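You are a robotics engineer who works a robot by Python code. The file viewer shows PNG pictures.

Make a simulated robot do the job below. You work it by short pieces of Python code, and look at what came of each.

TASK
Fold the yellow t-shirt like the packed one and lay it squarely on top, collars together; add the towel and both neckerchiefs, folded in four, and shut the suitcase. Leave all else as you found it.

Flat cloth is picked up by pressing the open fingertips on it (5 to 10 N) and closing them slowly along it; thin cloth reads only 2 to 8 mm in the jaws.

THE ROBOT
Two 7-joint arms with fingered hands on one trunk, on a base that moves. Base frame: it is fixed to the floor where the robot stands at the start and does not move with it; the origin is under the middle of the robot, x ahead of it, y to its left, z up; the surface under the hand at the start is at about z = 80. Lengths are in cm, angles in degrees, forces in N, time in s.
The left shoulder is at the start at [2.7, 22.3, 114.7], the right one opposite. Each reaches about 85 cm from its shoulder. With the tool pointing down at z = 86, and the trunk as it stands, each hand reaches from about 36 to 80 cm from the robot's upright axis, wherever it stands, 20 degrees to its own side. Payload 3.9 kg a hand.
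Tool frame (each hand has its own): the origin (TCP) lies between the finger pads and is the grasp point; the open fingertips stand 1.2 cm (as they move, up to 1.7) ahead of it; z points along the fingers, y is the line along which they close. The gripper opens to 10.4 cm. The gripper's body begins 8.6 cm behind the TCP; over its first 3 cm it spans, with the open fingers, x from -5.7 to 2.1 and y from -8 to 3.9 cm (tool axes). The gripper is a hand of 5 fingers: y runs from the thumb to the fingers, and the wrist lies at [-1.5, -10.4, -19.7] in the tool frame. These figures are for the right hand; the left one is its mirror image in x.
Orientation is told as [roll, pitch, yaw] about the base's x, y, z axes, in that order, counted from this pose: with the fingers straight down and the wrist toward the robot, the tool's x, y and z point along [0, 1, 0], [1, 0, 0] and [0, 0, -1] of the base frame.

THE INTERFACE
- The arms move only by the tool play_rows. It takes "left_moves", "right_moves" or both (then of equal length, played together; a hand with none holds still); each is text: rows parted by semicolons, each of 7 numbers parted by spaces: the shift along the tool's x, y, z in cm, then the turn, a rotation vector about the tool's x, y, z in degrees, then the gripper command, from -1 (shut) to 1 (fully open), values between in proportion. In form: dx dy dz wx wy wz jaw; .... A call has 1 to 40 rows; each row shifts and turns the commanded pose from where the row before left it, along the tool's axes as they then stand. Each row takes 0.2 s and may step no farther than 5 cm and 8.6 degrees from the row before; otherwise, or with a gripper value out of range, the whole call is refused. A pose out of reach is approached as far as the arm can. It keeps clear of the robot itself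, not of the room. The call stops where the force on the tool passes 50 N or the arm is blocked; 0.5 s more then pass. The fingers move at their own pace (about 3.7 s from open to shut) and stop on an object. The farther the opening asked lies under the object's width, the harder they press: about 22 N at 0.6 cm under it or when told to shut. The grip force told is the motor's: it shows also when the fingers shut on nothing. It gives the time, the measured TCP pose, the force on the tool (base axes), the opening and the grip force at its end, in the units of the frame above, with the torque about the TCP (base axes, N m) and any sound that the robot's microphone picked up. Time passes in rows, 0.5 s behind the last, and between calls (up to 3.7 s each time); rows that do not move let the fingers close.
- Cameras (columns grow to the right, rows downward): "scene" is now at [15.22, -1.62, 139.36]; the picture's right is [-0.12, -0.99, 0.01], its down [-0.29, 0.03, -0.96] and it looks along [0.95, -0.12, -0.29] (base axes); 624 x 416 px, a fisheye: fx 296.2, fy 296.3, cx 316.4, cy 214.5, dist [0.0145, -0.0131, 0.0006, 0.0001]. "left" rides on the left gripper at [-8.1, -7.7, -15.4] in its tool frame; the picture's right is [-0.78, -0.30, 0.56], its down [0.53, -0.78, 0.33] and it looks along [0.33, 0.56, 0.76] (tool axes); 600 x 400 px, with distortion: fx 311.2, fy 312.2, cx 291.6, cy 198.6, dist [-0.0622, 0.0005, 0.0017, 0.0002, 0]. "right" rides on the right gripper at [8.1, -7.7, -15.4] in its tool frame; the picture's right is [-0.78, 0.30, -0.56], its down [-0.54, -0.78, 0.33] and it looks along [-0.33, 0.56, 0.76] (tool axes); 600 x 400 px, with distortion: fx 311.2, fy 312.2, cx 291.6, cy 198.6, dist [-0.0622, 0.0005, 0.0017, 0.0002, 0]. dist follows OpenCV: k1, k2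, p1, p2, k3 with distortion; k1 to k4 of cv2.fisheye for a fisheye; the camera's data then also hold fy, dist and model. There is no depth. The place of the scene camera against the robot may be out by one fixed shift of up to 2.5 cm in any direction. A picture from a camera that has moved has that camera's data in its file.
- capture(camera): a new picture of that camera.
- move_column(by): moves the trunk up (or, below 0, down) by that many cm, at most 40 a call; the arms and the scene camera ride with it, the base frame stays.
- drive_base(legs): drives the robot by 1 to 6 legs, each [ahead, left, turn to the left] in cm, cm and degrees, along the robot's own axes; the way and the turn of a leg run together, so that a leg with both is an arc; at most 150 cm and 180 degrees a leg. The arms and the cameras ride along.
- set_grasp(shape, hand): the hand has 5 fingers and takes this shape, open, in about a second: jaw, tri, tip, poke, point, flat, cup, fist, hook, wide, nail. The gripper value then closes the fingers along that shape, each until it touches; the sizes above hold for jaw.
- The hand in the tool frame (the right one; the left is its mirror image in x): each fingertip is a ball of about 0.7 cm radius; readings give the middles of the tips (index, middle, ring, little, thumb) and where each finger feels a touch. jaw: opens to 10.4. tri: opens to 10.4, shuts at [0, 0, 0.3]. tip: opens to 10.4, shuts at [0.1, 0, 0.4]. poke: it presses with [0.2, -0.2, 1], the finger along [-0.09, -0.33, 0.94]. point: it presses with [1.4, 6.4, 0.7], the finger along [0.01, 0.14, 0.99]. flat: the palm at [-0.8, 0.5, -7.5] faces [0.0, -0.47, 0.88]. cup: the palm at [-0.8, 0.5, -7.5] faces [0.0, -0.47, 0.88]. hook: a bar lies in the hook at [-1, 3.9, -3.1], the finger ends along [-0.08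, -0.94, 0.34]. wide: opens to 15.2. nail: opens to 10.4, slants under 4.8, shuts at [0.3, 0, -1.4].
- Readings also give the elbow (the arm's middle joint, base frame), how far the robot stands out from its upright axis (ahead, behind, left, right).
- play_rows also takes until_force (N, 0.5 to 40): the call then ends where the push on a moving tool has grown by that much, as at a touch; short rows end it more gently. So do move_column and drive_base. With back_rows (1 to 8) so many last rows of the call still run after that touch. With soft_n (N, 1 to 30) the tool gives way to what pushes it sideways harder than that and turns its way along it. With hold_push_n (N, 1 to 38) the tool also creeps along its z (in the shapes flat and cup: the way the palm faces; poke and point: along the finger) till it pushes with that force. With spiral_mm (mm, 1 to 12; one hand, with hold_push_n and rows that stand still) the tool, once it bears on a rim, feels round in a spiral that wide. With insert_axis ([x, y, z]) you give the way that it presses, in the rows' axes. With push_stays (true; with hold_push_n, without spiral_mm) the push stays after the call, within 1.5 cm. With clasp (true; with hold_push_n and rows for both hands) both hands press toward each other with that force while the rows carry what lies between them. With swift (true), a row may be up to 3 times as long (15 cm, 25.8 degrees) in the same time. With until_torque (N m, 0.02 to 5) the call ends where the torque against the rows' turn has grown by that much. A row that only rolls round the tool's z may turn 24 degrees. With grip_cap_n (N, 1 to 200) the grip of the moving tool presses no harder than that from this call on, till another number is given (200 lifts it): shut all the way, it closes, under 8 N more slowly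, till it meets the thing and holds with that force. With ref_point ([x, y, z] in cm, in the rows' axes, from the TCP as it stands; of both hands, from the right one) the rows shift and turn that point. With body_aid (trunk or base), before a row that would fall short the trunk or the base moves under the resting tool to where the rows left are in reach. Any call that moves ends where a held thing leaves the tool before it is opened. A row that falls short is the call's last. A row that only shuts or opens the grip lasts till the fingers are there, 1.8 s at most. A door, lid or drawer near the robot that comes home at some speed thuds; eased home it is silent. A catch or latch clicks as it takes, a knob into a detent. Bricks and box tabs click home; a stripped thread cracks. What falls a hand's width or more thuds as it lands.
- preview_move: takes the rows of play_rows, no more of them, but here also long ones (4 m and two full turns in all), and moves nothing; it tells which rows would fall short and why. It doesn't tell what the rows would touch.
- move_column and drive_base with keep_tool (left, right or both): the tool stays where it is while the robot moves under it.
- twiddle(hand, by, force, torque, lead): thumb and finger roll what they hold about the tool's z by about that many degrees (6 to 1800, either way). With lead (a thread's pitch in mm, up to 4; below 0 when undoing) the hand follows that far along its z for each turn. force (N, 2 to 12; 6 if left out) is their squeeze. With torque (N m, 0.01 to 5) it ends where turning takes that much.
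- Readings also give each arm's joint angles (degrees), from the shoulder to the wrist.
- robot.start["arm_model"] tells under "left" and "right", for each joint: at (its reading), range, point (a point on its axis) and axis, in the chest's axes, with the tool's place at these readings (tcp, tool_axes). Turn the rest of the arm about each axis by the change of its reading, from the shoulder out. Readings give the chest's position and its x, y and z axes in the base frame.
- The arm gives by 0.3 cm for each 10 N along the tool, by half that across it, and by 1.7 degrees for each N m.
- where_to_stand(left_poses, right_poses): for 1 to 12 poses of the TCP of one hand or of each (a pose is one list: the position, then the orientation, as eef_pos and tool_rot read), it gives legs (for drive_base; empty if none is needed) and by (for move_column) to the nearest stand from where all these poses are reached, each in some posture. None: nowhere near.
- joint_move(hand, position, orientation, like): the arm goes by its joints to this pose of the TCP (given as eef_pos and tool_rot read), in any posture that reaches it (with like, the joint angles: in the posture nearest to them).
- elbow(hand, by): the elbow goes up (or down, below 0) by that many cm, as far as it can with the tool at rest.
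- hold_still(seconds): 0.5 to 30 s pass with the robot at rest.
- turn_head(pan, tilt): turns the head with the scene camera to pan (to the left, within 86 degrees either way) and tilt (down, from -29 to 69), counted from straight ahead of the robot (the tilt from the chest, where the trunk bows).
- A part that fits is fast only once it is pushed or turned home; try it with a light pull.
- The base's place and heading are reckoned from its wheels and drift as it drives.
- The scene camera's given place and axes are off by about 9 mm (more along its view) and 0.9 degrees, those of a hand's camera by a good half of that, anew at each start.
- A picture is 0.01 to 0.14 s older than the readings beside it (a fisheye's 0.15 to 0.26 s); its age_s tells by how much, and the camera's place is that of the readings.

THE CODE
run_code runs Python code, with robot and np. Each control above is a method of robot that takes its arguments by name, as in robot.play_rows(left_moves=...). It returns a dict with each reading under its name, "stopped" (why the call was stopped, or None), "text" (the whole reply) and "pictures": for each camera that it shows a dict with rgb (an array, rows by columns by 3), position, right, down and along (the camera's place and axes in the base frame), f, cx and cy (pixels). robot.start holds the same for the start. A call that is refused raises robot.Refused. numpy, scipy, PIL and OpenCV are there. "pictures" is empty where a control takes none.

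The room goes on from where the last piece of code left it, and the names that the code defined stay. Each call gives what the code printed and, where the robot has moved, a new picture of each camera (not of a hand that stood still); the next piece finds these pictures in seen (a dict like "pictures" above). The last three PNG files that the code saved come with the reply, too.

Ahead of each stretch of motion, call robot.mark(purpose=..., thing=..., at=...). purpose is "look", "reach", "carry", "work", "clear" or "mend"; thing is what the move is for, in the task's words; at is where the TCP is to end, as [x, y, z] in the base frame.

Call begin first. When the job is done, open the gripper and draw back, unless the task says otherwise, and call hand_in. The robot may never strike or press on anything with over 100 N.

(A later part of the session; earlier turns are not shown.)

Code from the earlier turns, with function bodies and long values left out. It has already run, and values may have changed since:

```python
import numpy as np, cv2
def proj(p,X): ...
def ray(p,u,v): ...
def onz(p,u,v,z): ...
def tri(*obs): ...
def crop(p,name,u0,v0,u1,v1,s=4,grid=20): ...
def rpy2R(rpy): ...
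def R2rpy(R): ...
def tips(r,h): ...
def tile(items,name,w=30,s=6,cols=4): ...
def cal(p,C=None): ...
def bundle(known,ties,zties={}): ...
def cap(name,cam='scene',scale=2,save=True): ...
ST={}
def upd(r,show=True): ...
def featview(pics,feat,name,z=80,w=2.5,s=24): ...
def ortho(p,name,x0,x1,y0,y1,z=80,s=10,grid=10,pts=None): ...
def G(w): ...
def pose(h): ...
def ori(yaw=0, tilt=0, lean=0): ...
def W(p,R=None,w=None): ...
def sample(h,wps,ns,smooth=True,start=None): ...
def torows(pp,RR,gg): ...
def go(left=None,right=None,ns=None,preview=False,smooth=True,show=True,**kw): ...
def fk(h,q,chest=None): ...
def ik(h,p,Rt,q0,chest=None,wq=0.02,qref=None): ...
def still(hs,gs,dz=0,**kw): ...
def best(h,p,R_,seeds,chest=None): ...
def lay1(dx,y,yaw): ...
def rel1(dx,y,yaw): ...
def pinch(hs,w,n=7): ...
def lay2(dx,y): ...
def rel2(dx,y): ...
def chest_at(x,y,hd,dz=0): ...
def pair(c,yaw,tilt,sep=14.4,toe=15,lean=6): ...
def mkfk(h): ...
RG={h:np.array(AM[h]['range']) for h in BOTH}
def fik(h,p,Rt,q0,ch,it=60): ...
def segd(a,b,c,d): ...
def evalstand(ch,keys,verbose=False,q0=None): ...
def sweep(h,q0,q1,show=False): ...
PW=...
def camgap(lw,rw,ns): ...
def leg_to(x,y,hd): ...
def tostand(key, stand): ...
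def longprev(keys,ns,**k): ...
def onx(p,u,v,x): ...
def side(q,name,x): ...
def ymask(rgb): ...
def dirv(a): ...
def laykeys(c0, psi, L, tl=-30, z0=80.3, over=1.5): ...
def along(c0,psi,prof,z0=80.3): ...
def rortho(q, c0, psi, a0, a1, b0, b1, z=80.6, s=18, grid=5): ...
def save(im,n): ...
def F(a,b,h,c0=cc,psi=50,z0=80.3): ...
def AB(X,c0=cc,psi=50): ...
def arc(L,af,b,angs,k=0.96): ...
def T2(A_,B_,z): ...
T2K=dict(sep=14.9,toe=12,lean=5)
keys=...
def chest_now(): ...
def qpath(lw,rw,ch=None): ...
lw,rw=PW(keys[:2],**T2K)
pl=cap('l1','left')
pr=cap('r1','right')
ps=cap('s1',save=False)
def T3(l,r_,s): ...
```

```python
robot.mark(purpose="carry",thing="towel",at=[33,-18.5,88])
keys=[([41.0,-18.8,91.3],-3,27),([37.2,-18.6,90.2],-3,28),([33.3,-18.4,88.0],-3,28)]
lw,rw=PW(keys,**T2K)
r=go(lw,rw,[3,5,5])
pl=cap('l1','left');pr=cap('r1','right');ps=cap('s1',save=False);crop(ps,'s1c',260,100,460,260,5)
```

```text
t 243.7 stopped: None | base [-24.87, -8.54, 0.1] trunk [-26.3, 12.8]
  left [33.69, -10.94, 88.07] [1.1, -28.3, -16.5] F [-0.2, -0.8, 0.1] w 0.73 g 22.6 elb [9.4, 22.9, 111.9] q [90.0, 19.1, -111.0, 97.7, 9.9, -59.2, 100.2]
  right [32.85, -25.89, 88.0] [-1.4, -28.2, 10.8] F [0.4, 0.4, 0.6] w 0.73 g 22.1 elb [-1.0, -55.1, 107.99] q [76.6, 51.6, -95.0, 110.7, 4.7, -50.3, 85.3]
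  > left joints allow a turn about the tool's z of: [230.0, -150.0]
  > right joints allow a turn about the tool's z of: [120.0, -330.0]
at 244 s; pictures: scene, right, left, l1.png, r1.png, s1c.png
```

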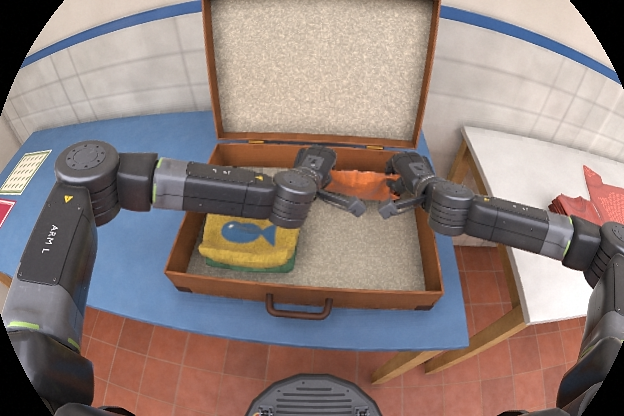

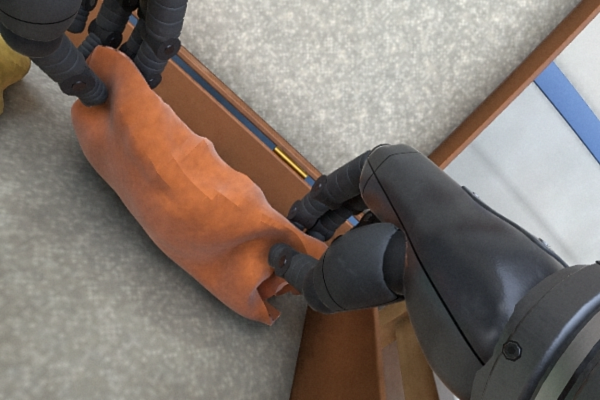

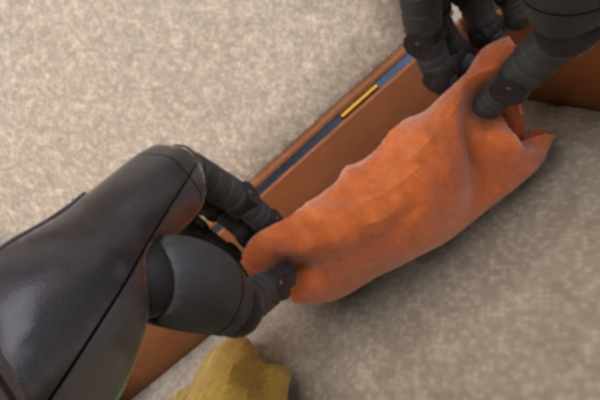

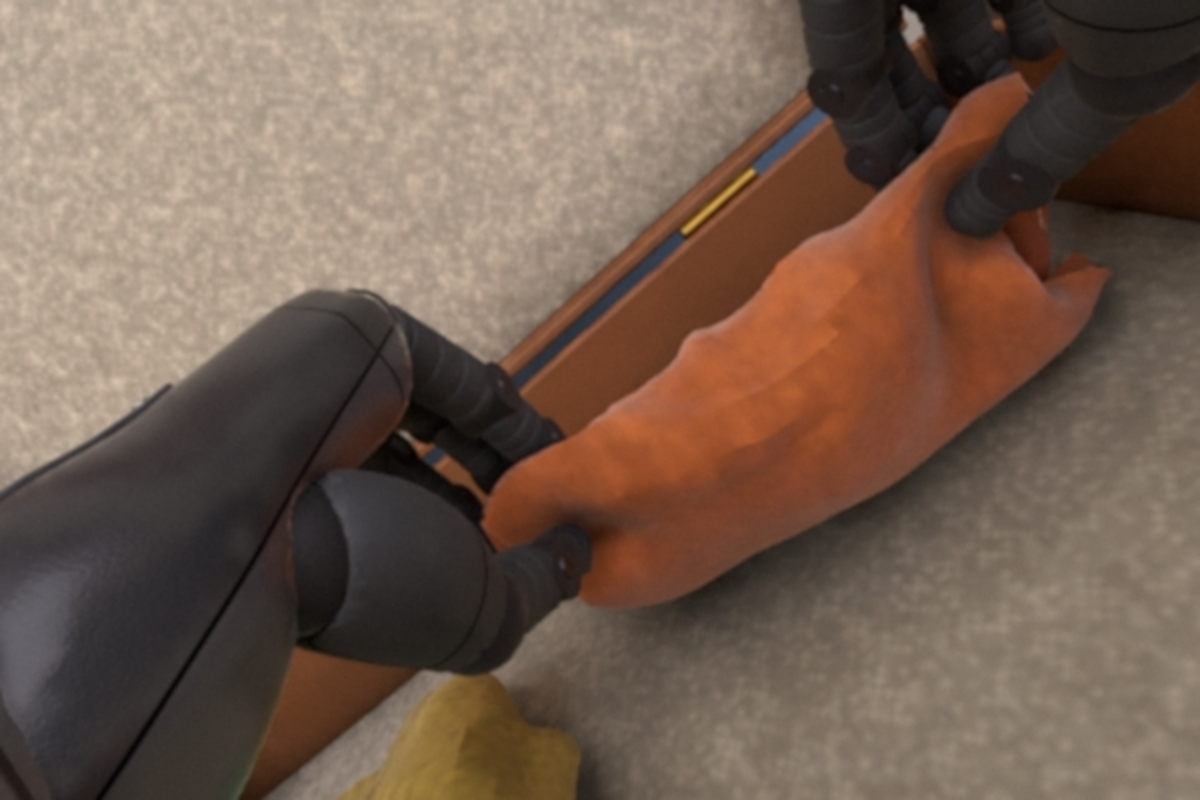

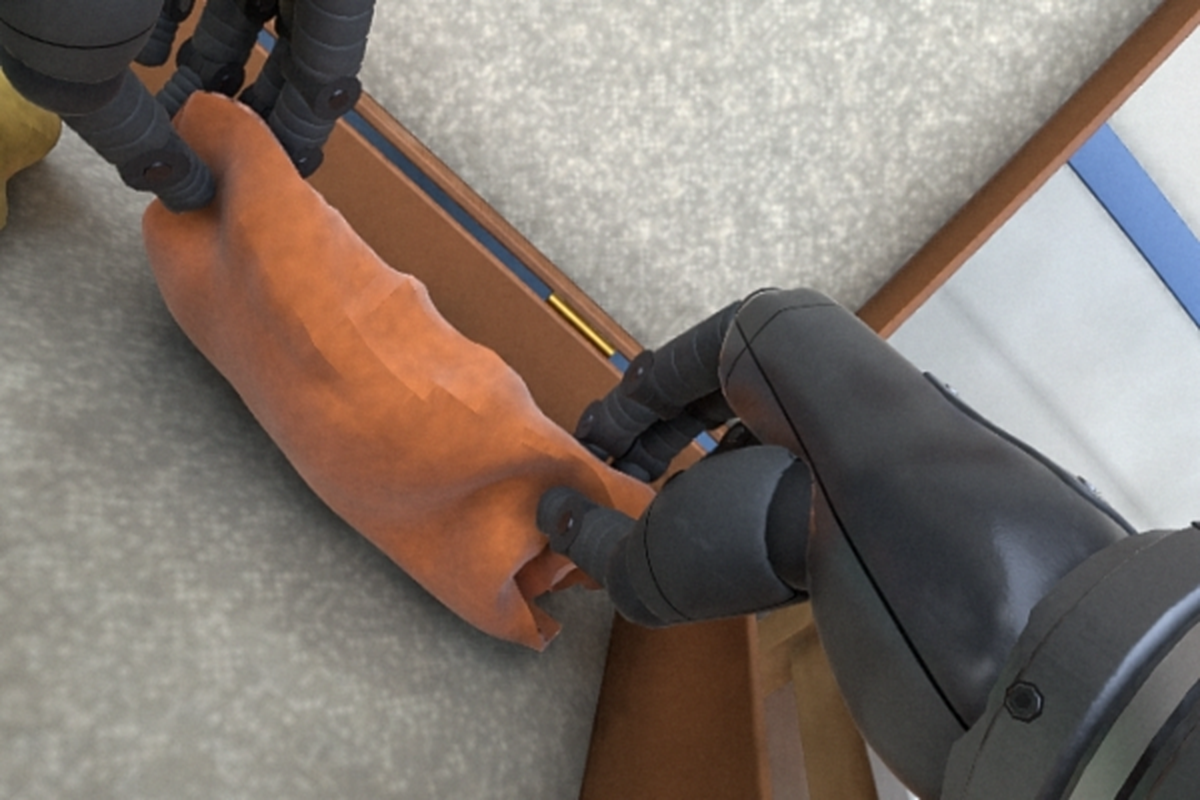

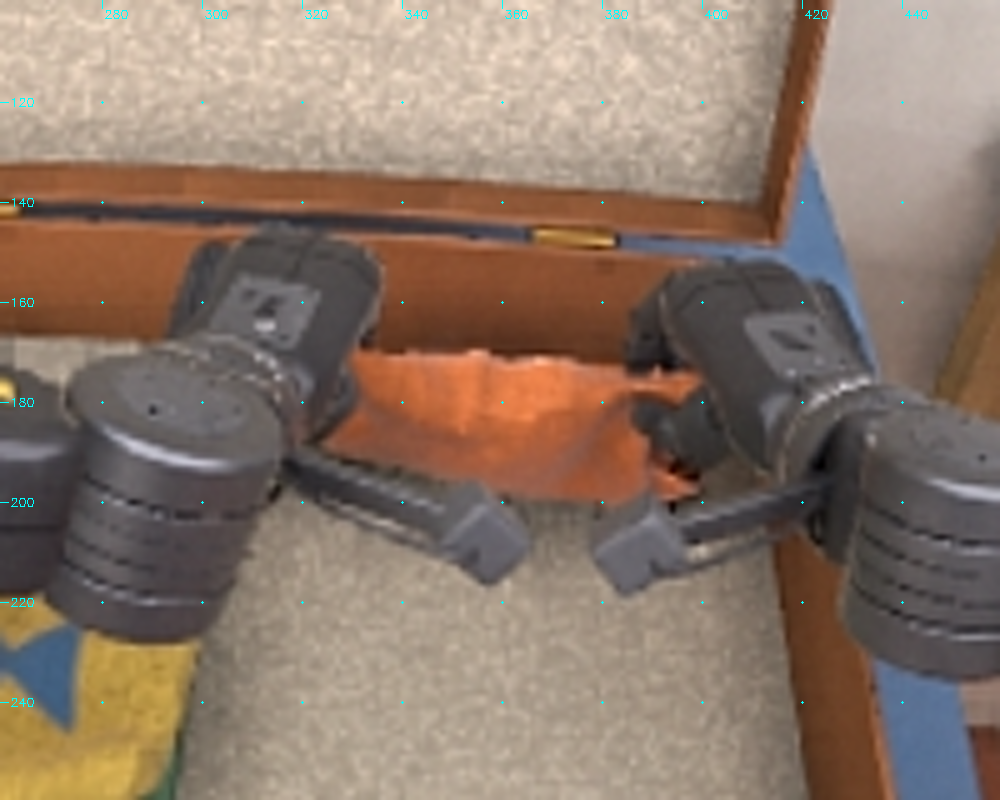

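```python
print('right corner',T3((1108,272),(543,650),(697,487)))
print('second pt',T3((1078,255),(560,628),None))
print('notch',T3((1045,283),(515,580),None))
crop(pr,'rc',230,240,330,340,8);crop(pl,'lc',480,80,580,180,8)
```

```text
right corner (array([ 33.92, -29.23,  81.5 ]), [array([2.4, 0.2]), array([-1.3, -1.5]), array([ 0.3, -0.3])])
second pt (array([ 36.49, -30.49,  80.55]), [array([0.4, 0.5]), array([ 0.3, -0.3])])
notch (array([ 32.98, -26.16,  84.12]), [array([-0.7, -0.8]), array([-0.7,  0.7])])
at 244 s; pictures: rc.png, lc.png
```

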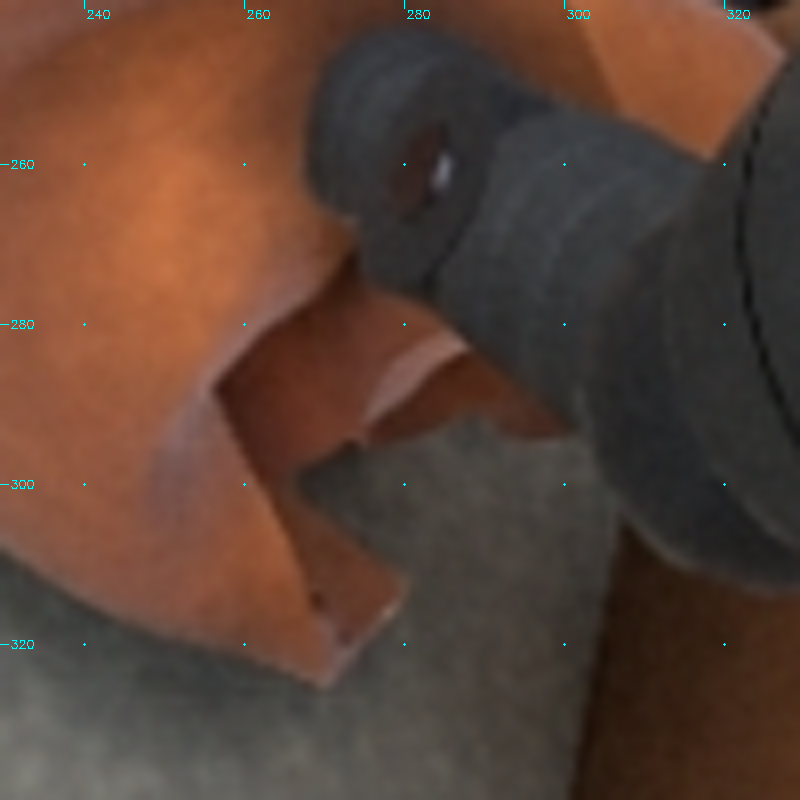

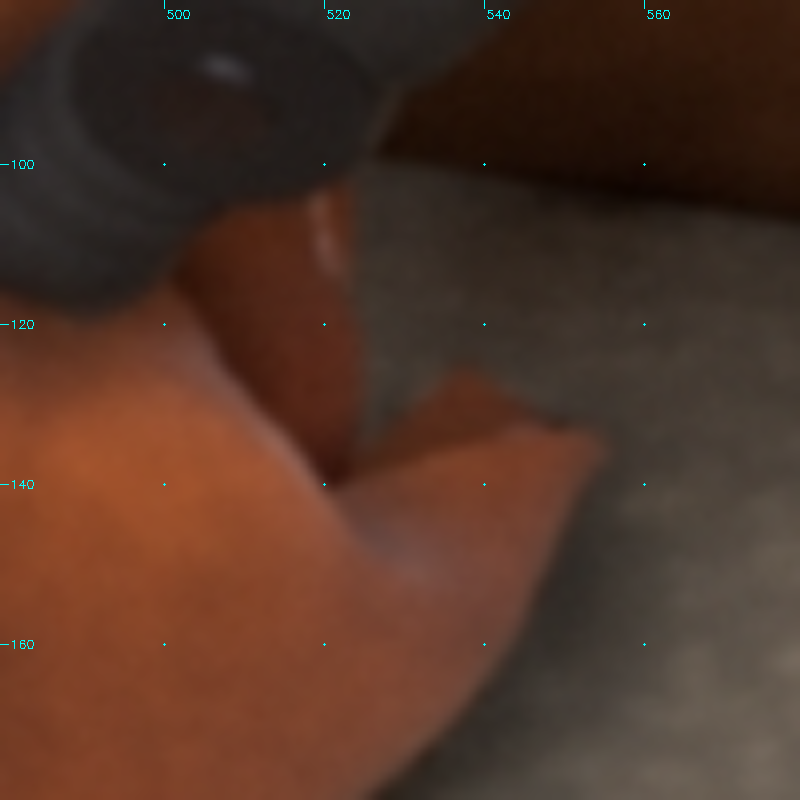

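```python
robot.mark(purpose="carry",thing="towel",at=[26.3,-18.2,83.6])
keys=[([29.3,-18.2,86.0],-3,29),([26.3,-18.1,83.7],-3,30)]
lw,rw=PW(keys,**T2K)
r=go(lw,rw,[5,5],until_force=8)
pl=cap('l1','left');pr=cap('r1','right');ps=cap('s1',save=False);crop(ps,'s1c',260,120,460,280,5)
```

```text
t 247.5 stopped: None | base [-24.87, -8.54, 0.1] trunk [-26.3, 12.8]
  left [26.66, -10.68, 83.67] [2.3, -30.4, -16.9] F [0.0, -1.0, 0.4] w 0.73 g 21.6 elb [8.5, 23.4, 107.7] q [82.1, 19.9, -114.0, 107.6, -2.5, -71.9, 105.3]
  right [25.92, -25.56, 83.68] [-2.0, -30.1, 11.1] F [0.9, 0.7, 1.5] w 0.66 g 22.2 elb [-3.9, -56.4, 105.1] q [66.0, 55.0, -96.6, 120.1, -12.2, -57.6, 93.4]
  > left joints allow a turn about the tool's z of: [220.0, -100.0]
  > right joints allow a turn about the tool's z of: [100.0, -320.0]
at 249 s; pictures: scene, right, left, l1.png, r1.png, s1c.png
```

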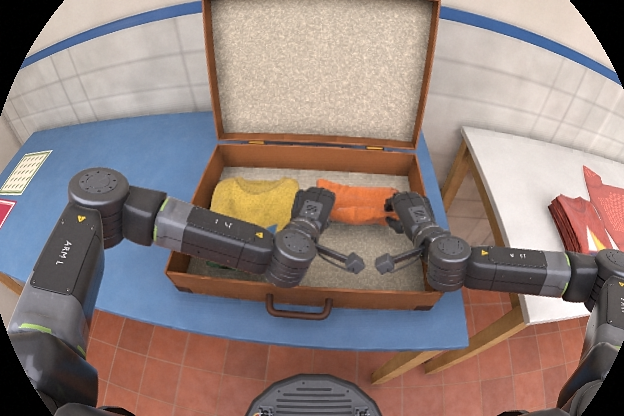

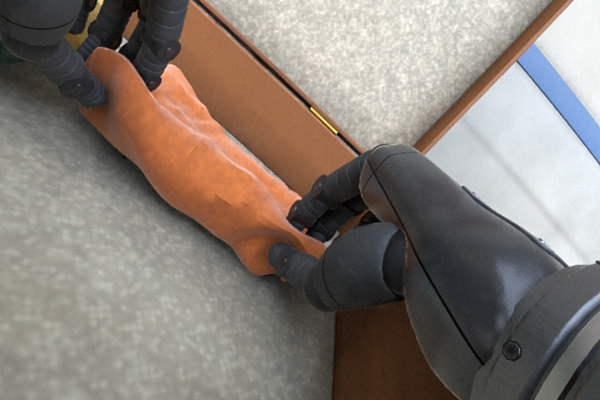

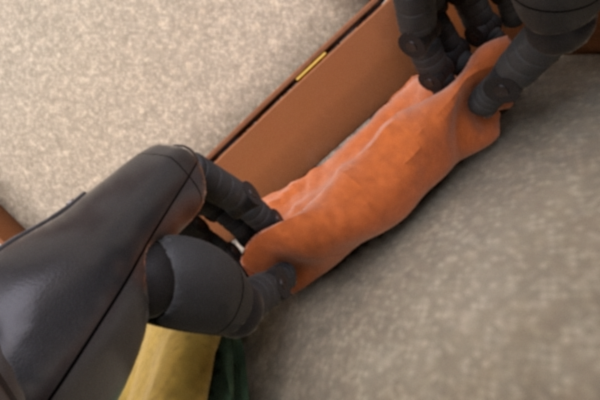

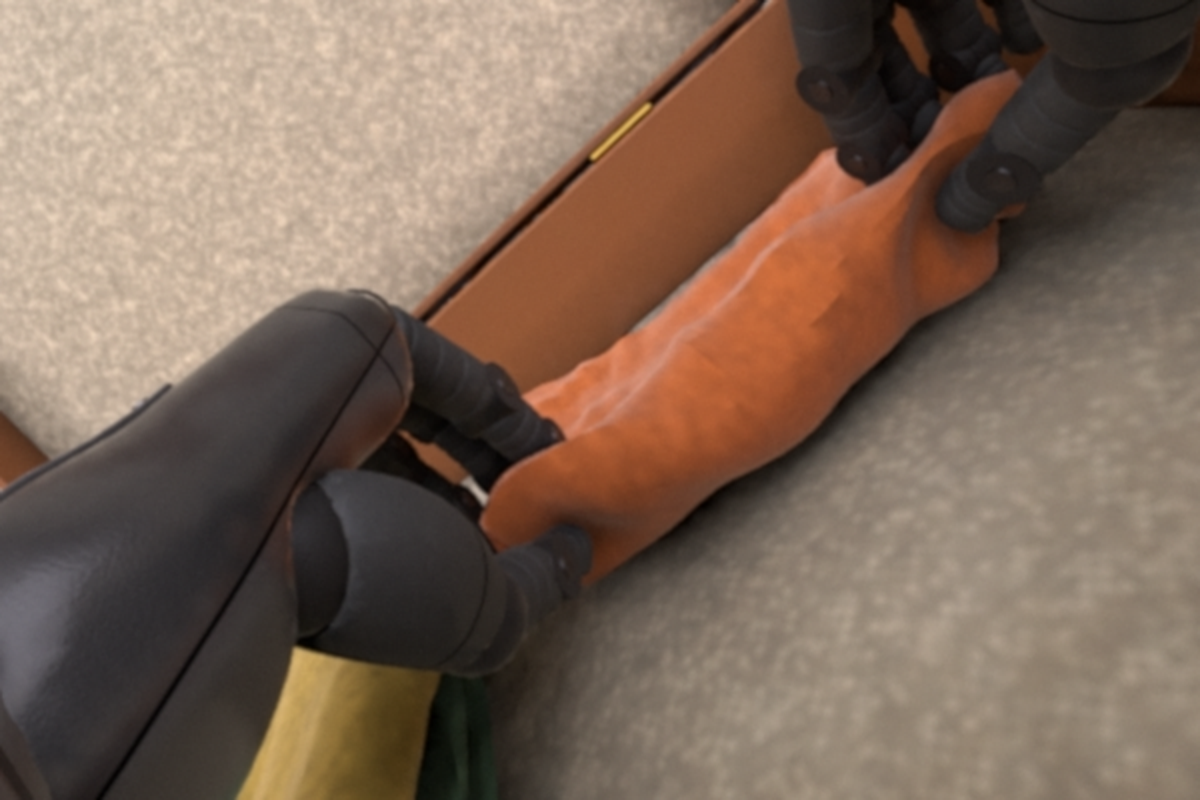

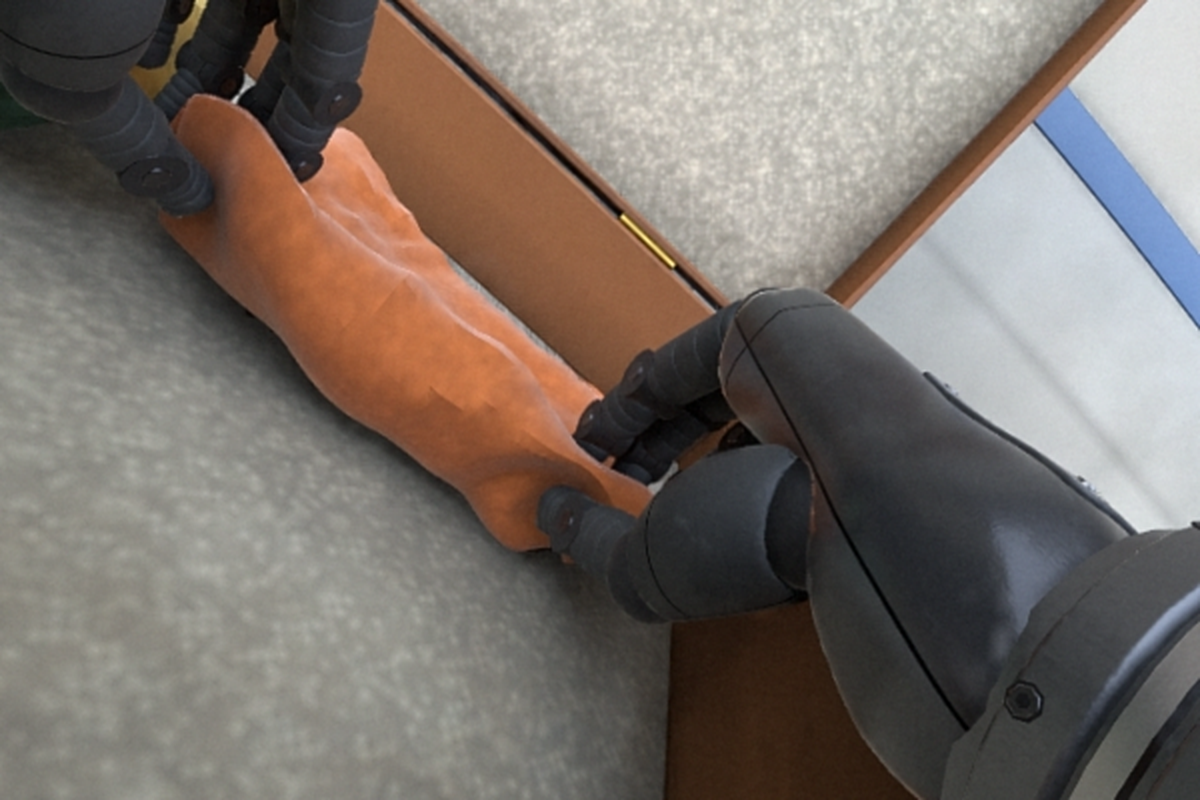

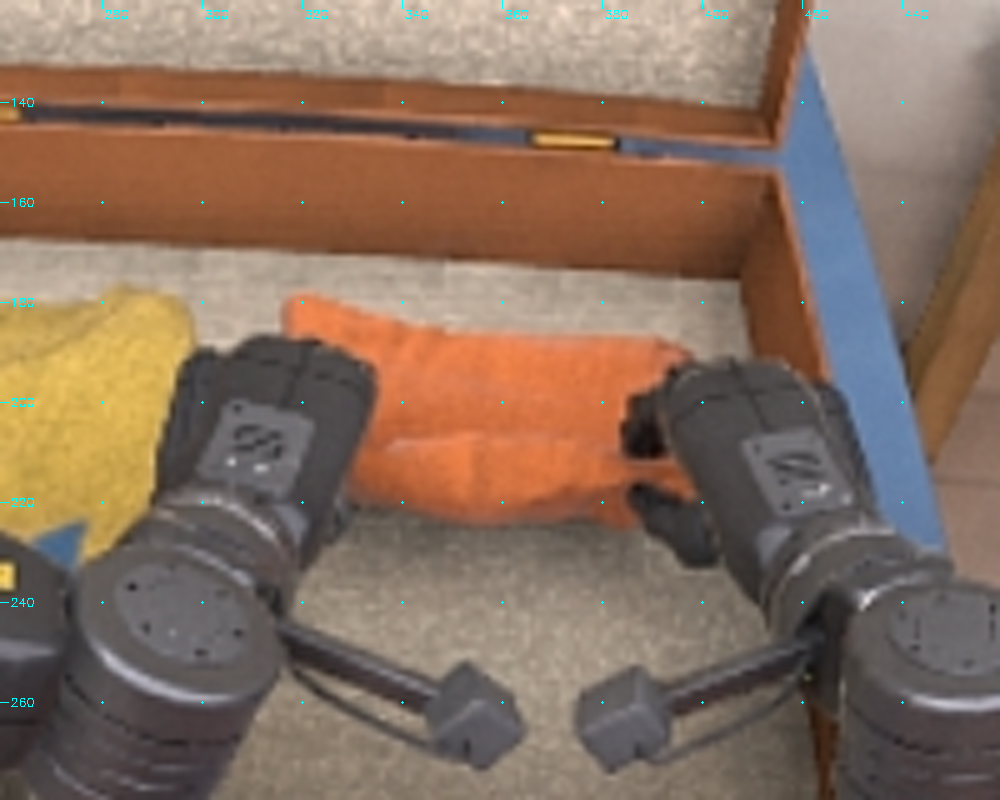

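```python
robot.mark(purpose="clear",thing="towel",at=[21,-16,100])
c=np.array([26.3,-18.1,83.7])
k0=(list(c),-3,30);k1=(list(c+[-1.6,0.05,2.8]),-3,28);k2=(list(c+[-3.2,0.2,6.5]),-3,22)
lw,rw=PW([k0,k1,k2],w=[2.8,3.4,4.2],**T2K)
l2,r2=PW([([21,-16,100],0,5)],w=6.0,sep=22,toe=0,lean=0)
lw+=l2;rw+=r2
print(camgap(lw,rw,[5,3,3,7]))
r=go(lw,rw,[5,3,3,7])
pl=cap('l1','left');pr=cap('r1','right');ps=cap('s1',save=False);crop(ps,'s1c',260,120,460,280,5)
```

```text
[5.  5.  5.  5.  5.  5.  5.  5.  5.  5.  5.  5.  4.2 3.8 3.6 3.8 4.2 4.9
 5.8]
t 252.9 stopped: None | base [-24.87, -8.54, 0.1] trunk [-26.3, 12.8]
  left [21.02, -4.89, 99.97] [-0.1, -5.0, -0.4] F [-0.2, 0.4, 0.3] w 6.03 g 0.1 elb [7.4, 27.0, 120.7] q [105.4, 27.1, -94.4, 119.0, 57.7, -87.2, 93.4]
  right [20.95, -26.91, 100.0] [0.1, -5.1, -0.3] F [0.4, 0.1, -0.3] w 5.85 g 0.0 elb [-1.8, -56.6, 115.7] q [96.0, 55.5, -84.0, 128.6, 55.8, -83.3, 74.3]
  > left joints allow a turn about the tool's z of: [240.0, -100.0]
  > right joints allow a turn about the tool's z of: [100.0, -230.0]
at 253 s; pictures: scene, right, left, l1.png, r1.png, s1c.png
```

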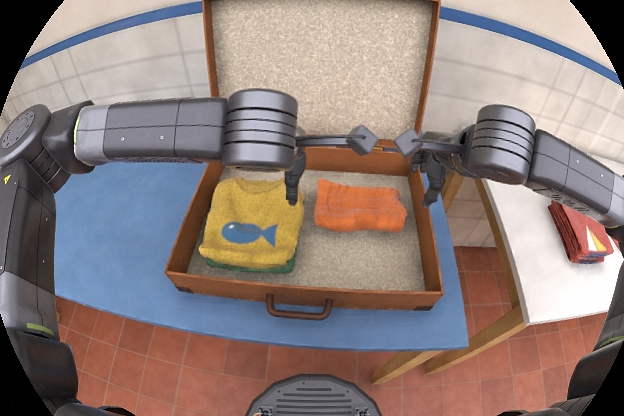

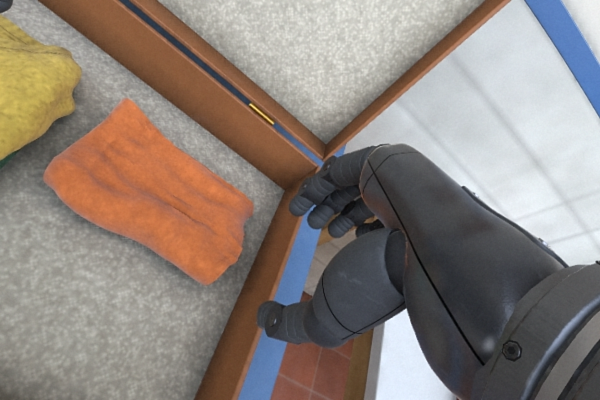

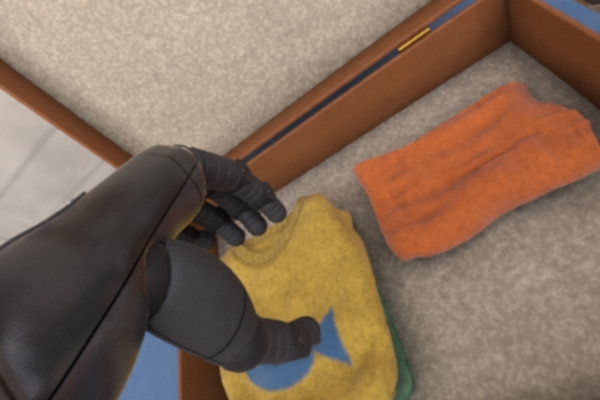

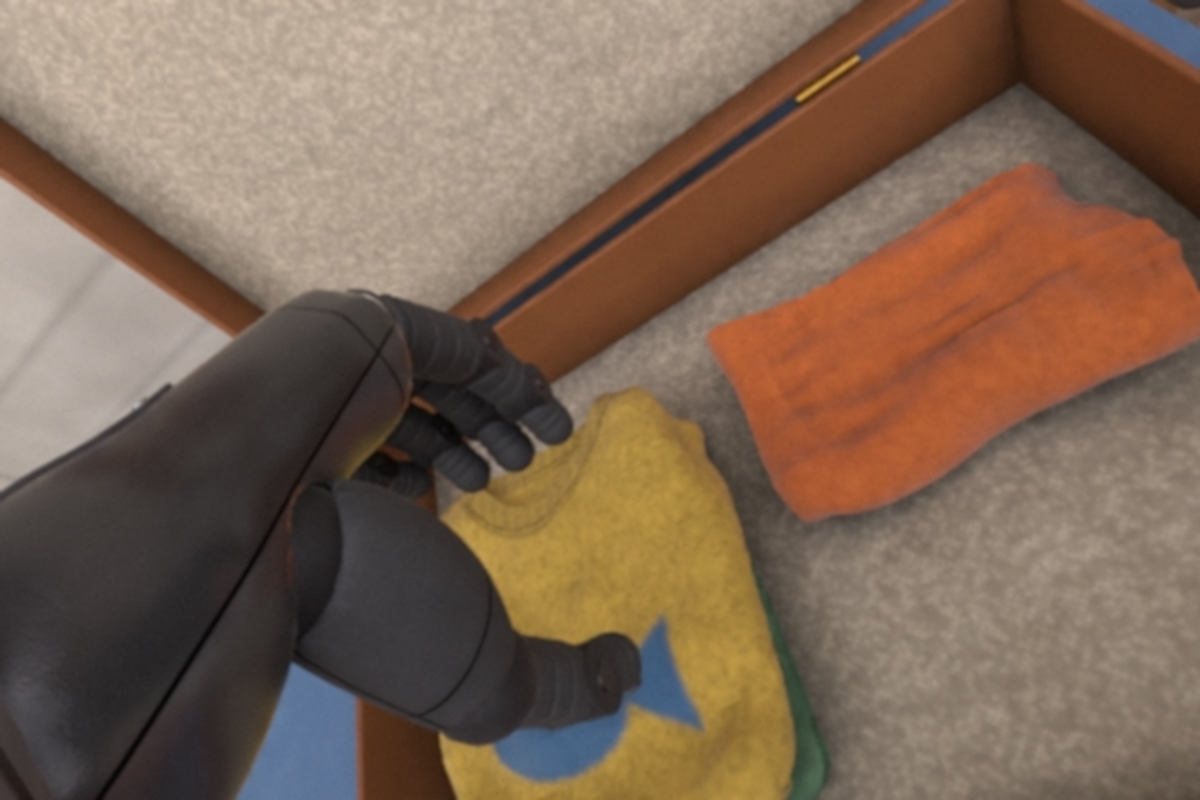

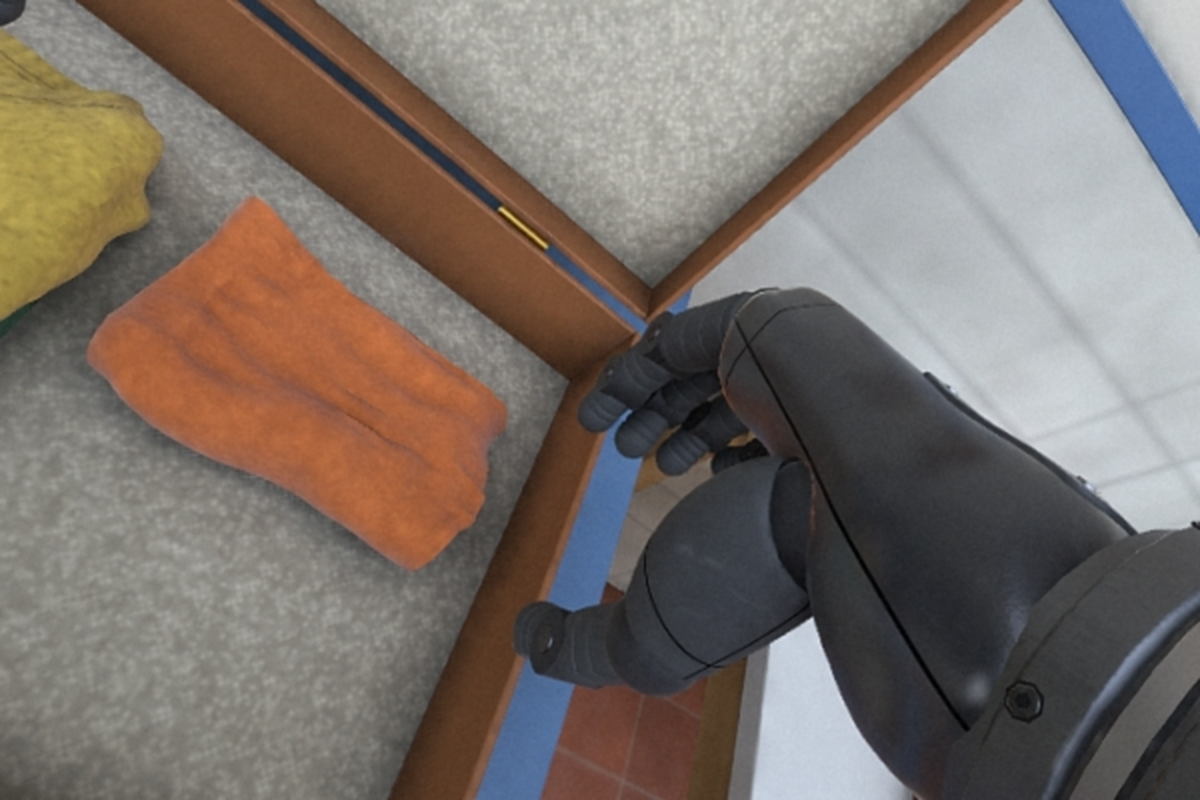

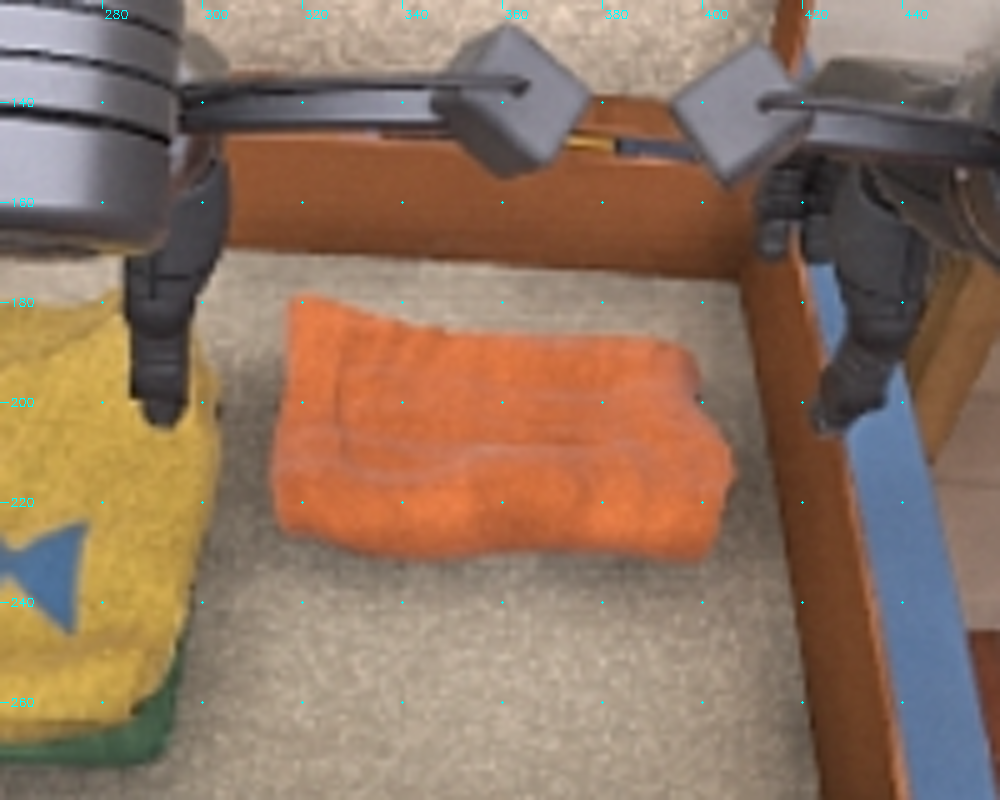

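```python
def T3(l,r_,s,u0=260,v0=120,k=5):
    a=[]
    if l: a.append((cal(pl),l[0]/2,l[1]/2))
    if r_: a.append((cal(pr),r_[0]/2,r_[1]/2))
    if s: a.append((cal(ps),u0+s[0]/k,v0+s[1]/k))
    return tri(*a)
print('far left',T3((710,335),(252,198),(293,298)))
print('near left',T3((808,520),(88,355),(283,525)))
print('far right',T3((1035,165),(505,408),(690,350)))
print('near right',T3(None,(412,570),(706,560)))
print('bump right',T3((1150,220),(483,497),(730,445)))
ortho(cal(ps),'o_case',5,50,-38,22,z=82,s=15,grid=5)
ortho(cal(pr),'o_r',15,48,-36,-2,z=82,s=22,grid=5)
```

```text
far left (array([38.21, -9.04, 82.8 ]), [array([ 0.8, -0.6]), array([-0.4, -0.6]), array([-0.2,  0.2])])
near left (array([25.11, -8.62, 81.84]), [array([ 0.6, -1.1]), array([-1.1,  0.7]), array([-0.3, -0.2])])
far right (array([ 36.53, -29.26,  81.2 ]), [array([ 0.2, -1. ]), array([-0.1, -0.2]), array([-0.2,  0.4])])
near right (array([ 23.55, -27.85,  81.4 ]), [array([0., 0.]), array([ 0., -0.])])
bump right (array([ 28.92, -29.55,  82.94]), [array([ 0.9, -0.7]), array([-0.1, -0.8]), array([-0.1,  0.3])])
at 253 s; pictures: o_case.png, o_r.png
```

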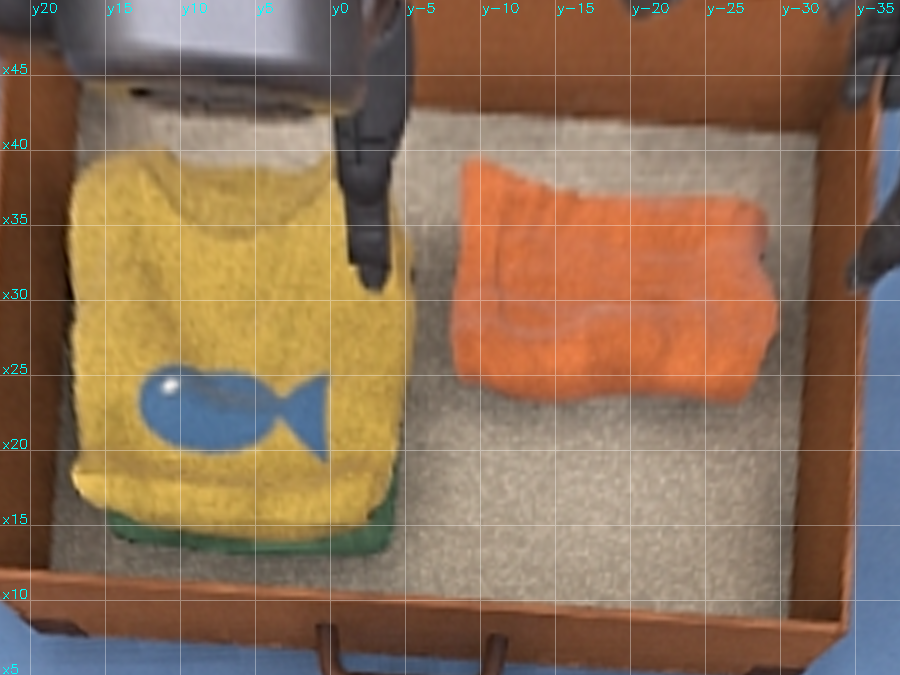

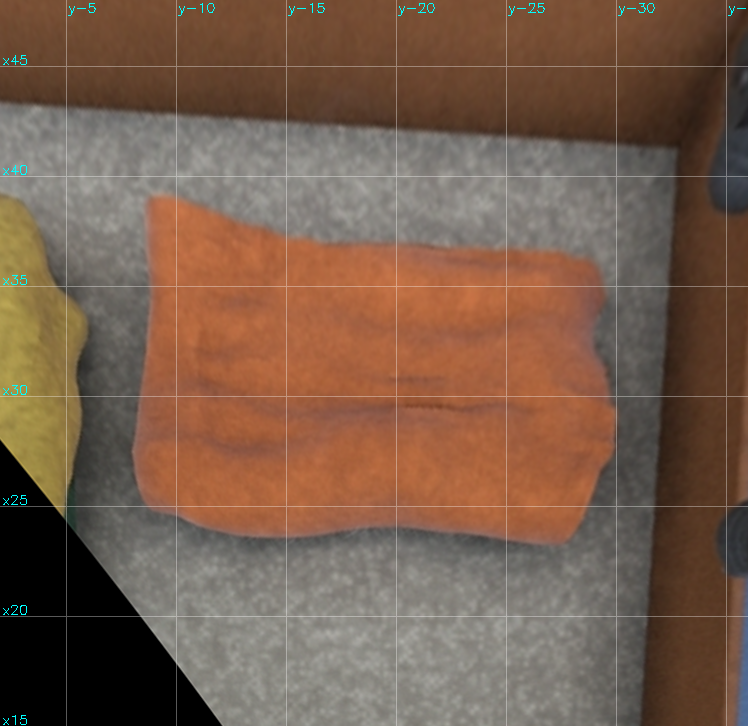

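```python
NK=dict(sep=22,toe=0,lean=0)
ch=chest_at(-21,113,0)
def qrun(h,wps,ch,q=None):
    q=np.array(ST[h+'_joint angles']) if q is None else q
    for p_,R_,w_ in wps:
        q,e,m,Pj=fik(h,p_,R_,q,ch)
        print(h,np.round(p_,1),q.round(0),round(e,2),round(m,0),'elb',Pj[3].round(0))
    return q
keys=[([24,112,98],0,3),([20.8,123.4,88],-5,0),([20.8,123.4,81.3],-5,0),([20.8,123.4,97],-5,-5),([21,108,96],-3,-20),([21,96,91],0,-27),([33,96,82.5],0,-27),([38,100,92],0,-15),([49.3,122,88],-2,0),([49.3,122,81.3],-2,0),([49.3,122,97],-2,-5),([21,126,91],0,-27),([33,126,82.5],0,-27),([34,126,90],0,-20)]
lw,rw=PW(keys,**NK)
ql=qrun('left',lw+[W([30,126,90],ori(-45,-10)),W([27,126,88],ori(-90,0)),W([27,126,81.3],ori(-90,0)),W([27,126,98],ori(-90,-10))],ch)
qr=qrun('right',rw+[W([30,105,90],ori(45,-10)),W([27,96,88],ori(90,0)),W([27,96,81.3],ori(90,0)),W([27,96,98],ori(90,-10))],ch)
ch2=chest_at(-28,-15,0)
qrun('left',[W([16,-6,92],ori(-93,-30)),W([16,-18,82.5],ori(-93,-30))],ch2,ql)
qrun('right',[W([15.5,-29,92],ori(87,-30)),W([16,-17,82.5],ori(87,-30))],ch2,qr);
```

```text
left [ 24. 123.  98.] [ 108.   39. -101.  125.   58.  -80.   91.] 0.0 19.0 elb [  8. 154. 121.]
left [ 21.8 134.4  88. ] [  90.   63. -101.  130.   44.  -66.   73.] 0.0 14.0 elb [ -2. 163. 113.]
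left [ 21.8 134.4  81.3] [ 75.  61. -98. 125.  32. -62.  75.] 0.0 19.0 elb [ -2. 163. 109.]
left [ 21.8 134.4  97. ] [ 99.  62. -90. 127.  67. -77.  63.] 0.0 17.0 elb [ -1. 163. 116.]
left [ 21.6 119.   96. ] [107.  30. -99. 109.  83. -80.  78.] 0.0 35.0 elb [ 10. 150. 121.]
left [ 21. 107.  91.] [ 101.    8. -102.   91.   87.  -78.   83.] 0.0 31.0 elb [ 14. 138. 119.]
left [ 33.  107.   82.5] [ 86.  -2. -98.  53.  80. -74.  57.] 0.0 21.0 elb [ 14. 132. 110.]
left [ 38. 111.  92.] [ 96.   6. -96.  62.  76. -74.  59.] 0.0 29.0 elb [ 15. 136. 116.]
left [ 49.7 133.   88. ] [ 87.  26. -92.  54.  68. -51.  35.] 0.0 49.0 elb [ 12. 147. 111.]
left [ 49.7 133.   81.3] [ 80.  23. -89.  48.  64. -45.  34.] 0.0 46.0 elb [ 12. 146. 107.]
left [ 49.7 133.   97. ] [ 94.  22. -85.  47.  74. -65.  25.] 0.0 45.0 elb [ 13. 146. 115.]
left [ 21. 137.  91.] [ 95.  57. -95. 111.  82. -81.  54.] 0.0 33.0 elb [  1. 162. 115.]
left [ 33.  137.   82.5] [ 86.  40. -95.  77.  80. -71.  39.] 0.0 44.0 elb [  8. 155. 111.]
left [ 34. 137.  90.] [ 93.  44. -94.  85.  79. -73.  42.] 0.0 42.0 elb [  7. 156. 114.]
left [ 30. 126.  90.] [ 89.  42. -90.  97.  81. -61.  12.] 0.0 47.0 elb [  7. 156. 113.]
left [ 27. 126.  88.] [ 79.  44. -82.  90. 108. -63. -52.] 0.0 52.0 elb [  6. 157. 109.]
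left [ 27.  126.   81.3] [ 72.  43. -82.  86. 105. -59. -57.] 0.0 56.0 elb [  6. 156. 106.]
left [ 27. 126.  98.] [ 95.  41. -84.  91. 109. -76. -40.] 0.0 39.0 elb [  8. 155. 116.]
right [ 24. 101.  98.] [104.  43. -97. 126.  56. -82.  87.] 0.0 18.0 elb [  7.  70. 119.]
right [ 19.8 112.4  88. ] [  99.   16. -109.  119.   51.  -86.  115.] 0.0 25.0 elb [ 14.  83. 117.]
right [ 19.8 112.4  81.3] [  87.   16. -111.  115.   40.  -86.  114.] 0.0 29.0 elb [ 14.  83. 111.]
right [ 19.8 112.4  97. ] [ 114.   18. -105.  117.   72.  -82.  107.] 0.0 27.0 elb [ 12.  82. 125.]
right [20.4 97.  96. ] [ 111.   46. -104.  118.   83.  -78.   75.] 0.0 26.0 elb [  5.  68. 121.]
right [21. 85. 91.] [ 101.   62. -102.  110.   84.  -77.   49.] 0.0 34.0 elb [ -1.  63. 117.]
right [33.  85.  82.5] [ 87.  43. -98.  76.  83. -69.  34.] 0.0 46.0 elb [  7.  69. 112.]
right [38. 89. 92.] [ 95.  41. -94.  79.  78. -70.  41.] 0.0 45.0 elb [  8.  71. 115.]
right [ 48.9 111.   88. ] [ 87.   1. -92.  42.  59. -58.  52.] 0.0 24.0 elb [ 14.  92. 111.]
right [ 48.9 111.   81.3] [ 80.  -2. -90.  34.  53. -52.  51.] 0.0 21.0 elb [ 14.  94. 107.]
right [ 48.9 111.   97. ] [ 95.  -3. -85.  33.  66. -69.  40.] 0.0 20.0 elb [ 14.  94. 116.]
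right [ 21. 115.  91.] [ 98.  14. -99.  96.  84. -81.  82.] 0.0 34.0 elb [ 14.  84. 117.]
right [ 33.  115.   82.5] [ 86.   4. -98.  59.  80. -74.  58.] 0.0 27.0 elb [ 14.  90. 110.]
right [ 34. 115.  90.] [ 95.   7. -97.  69.  78. -76.  63.] 0.0 30.0 elb [ 15.  88. 115.]
right [ 30. 105.  90.] [ 91.  34. -93.  95.  79. -60.  19.] 0.0 49.0 elb [ 10.  74. 114.]
right [27. 96. 88.] [ 80.  48. -82.  90. 111. -64. -57.] 0.0 51.0 elb [  4.  67. 109.]
right [27.  96.  81.3] [ 72.  46. -82.  86. 108. -60. -62.] 0.0 55.0 elb [  4.  68. 106.]
right [27. 96. 98.] [ 95.  45. -85.  91. 110. -77. -45.] 0.0 38.0 elb [  6.  69. 116.]
left [16. -6. 92.] [100.  27. -99.  97.  98. -77. -25.] 0.0 38.0 elb [  5.  20. 118.]
left [ 16.  -18.   82.5] [ 87.   7. -99.  80.  88. -72. -20.] 0.0 30.0 elb [  7.   9. 111.]
right [ 15.5 -29.   92. ] [100.  35. -99. 101.  97. -77. -22.] 0.0 38.0 elb [  3. -55. 117.]
right [ 16.  -17.   82.5] [  88.   15. -100.   86.   87.  -71.  -15.] 0.0 38.0 elb [  7. -44. 111.]
at 253 s; pictures: none, as the robot has not moved
```

```python
robot.mark(purpose="reach",thing="red neckerchief",at=[24,105,100])
leg=leg_to(-21.5,113,0);print(leg)
r=upd(robot.drive_base(legs=[leg]))
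ps=cap('n0')
ortho(cal(ps),'o_n0',0,70,85,152,z=80.1,s=13,grid=5)
```

```text
[3.5, 121.5, -0.1]
t 259.6 stopped: None | base [-21.66, 114.23, -1.1] trunk [-26.3, 12.8]
  left [24.21, 117.09, 99.97] [-0.1, -5.0, -1.6] F [0.1, 0.3, 0.0] w 6.03 g 0.0 elb [11.2, 149.3, 120.7] q [105.4, 27.0, -94.5, 119.0, 57.7, -87.2, 93.4]
  right [23.67, 95.09, 100.0] [0.1, -5.2, -1.4] F [0.5, 0.0, 0.2] w 5.85 g 0.1 elb [0.4, 65.8, 115.7] q [96.0, 55.6, -84.0, 128.8, 55.6, -83.3, 74.4]
at 260 s; pictures: scene, right, left, n0.png, o_n0.png
```

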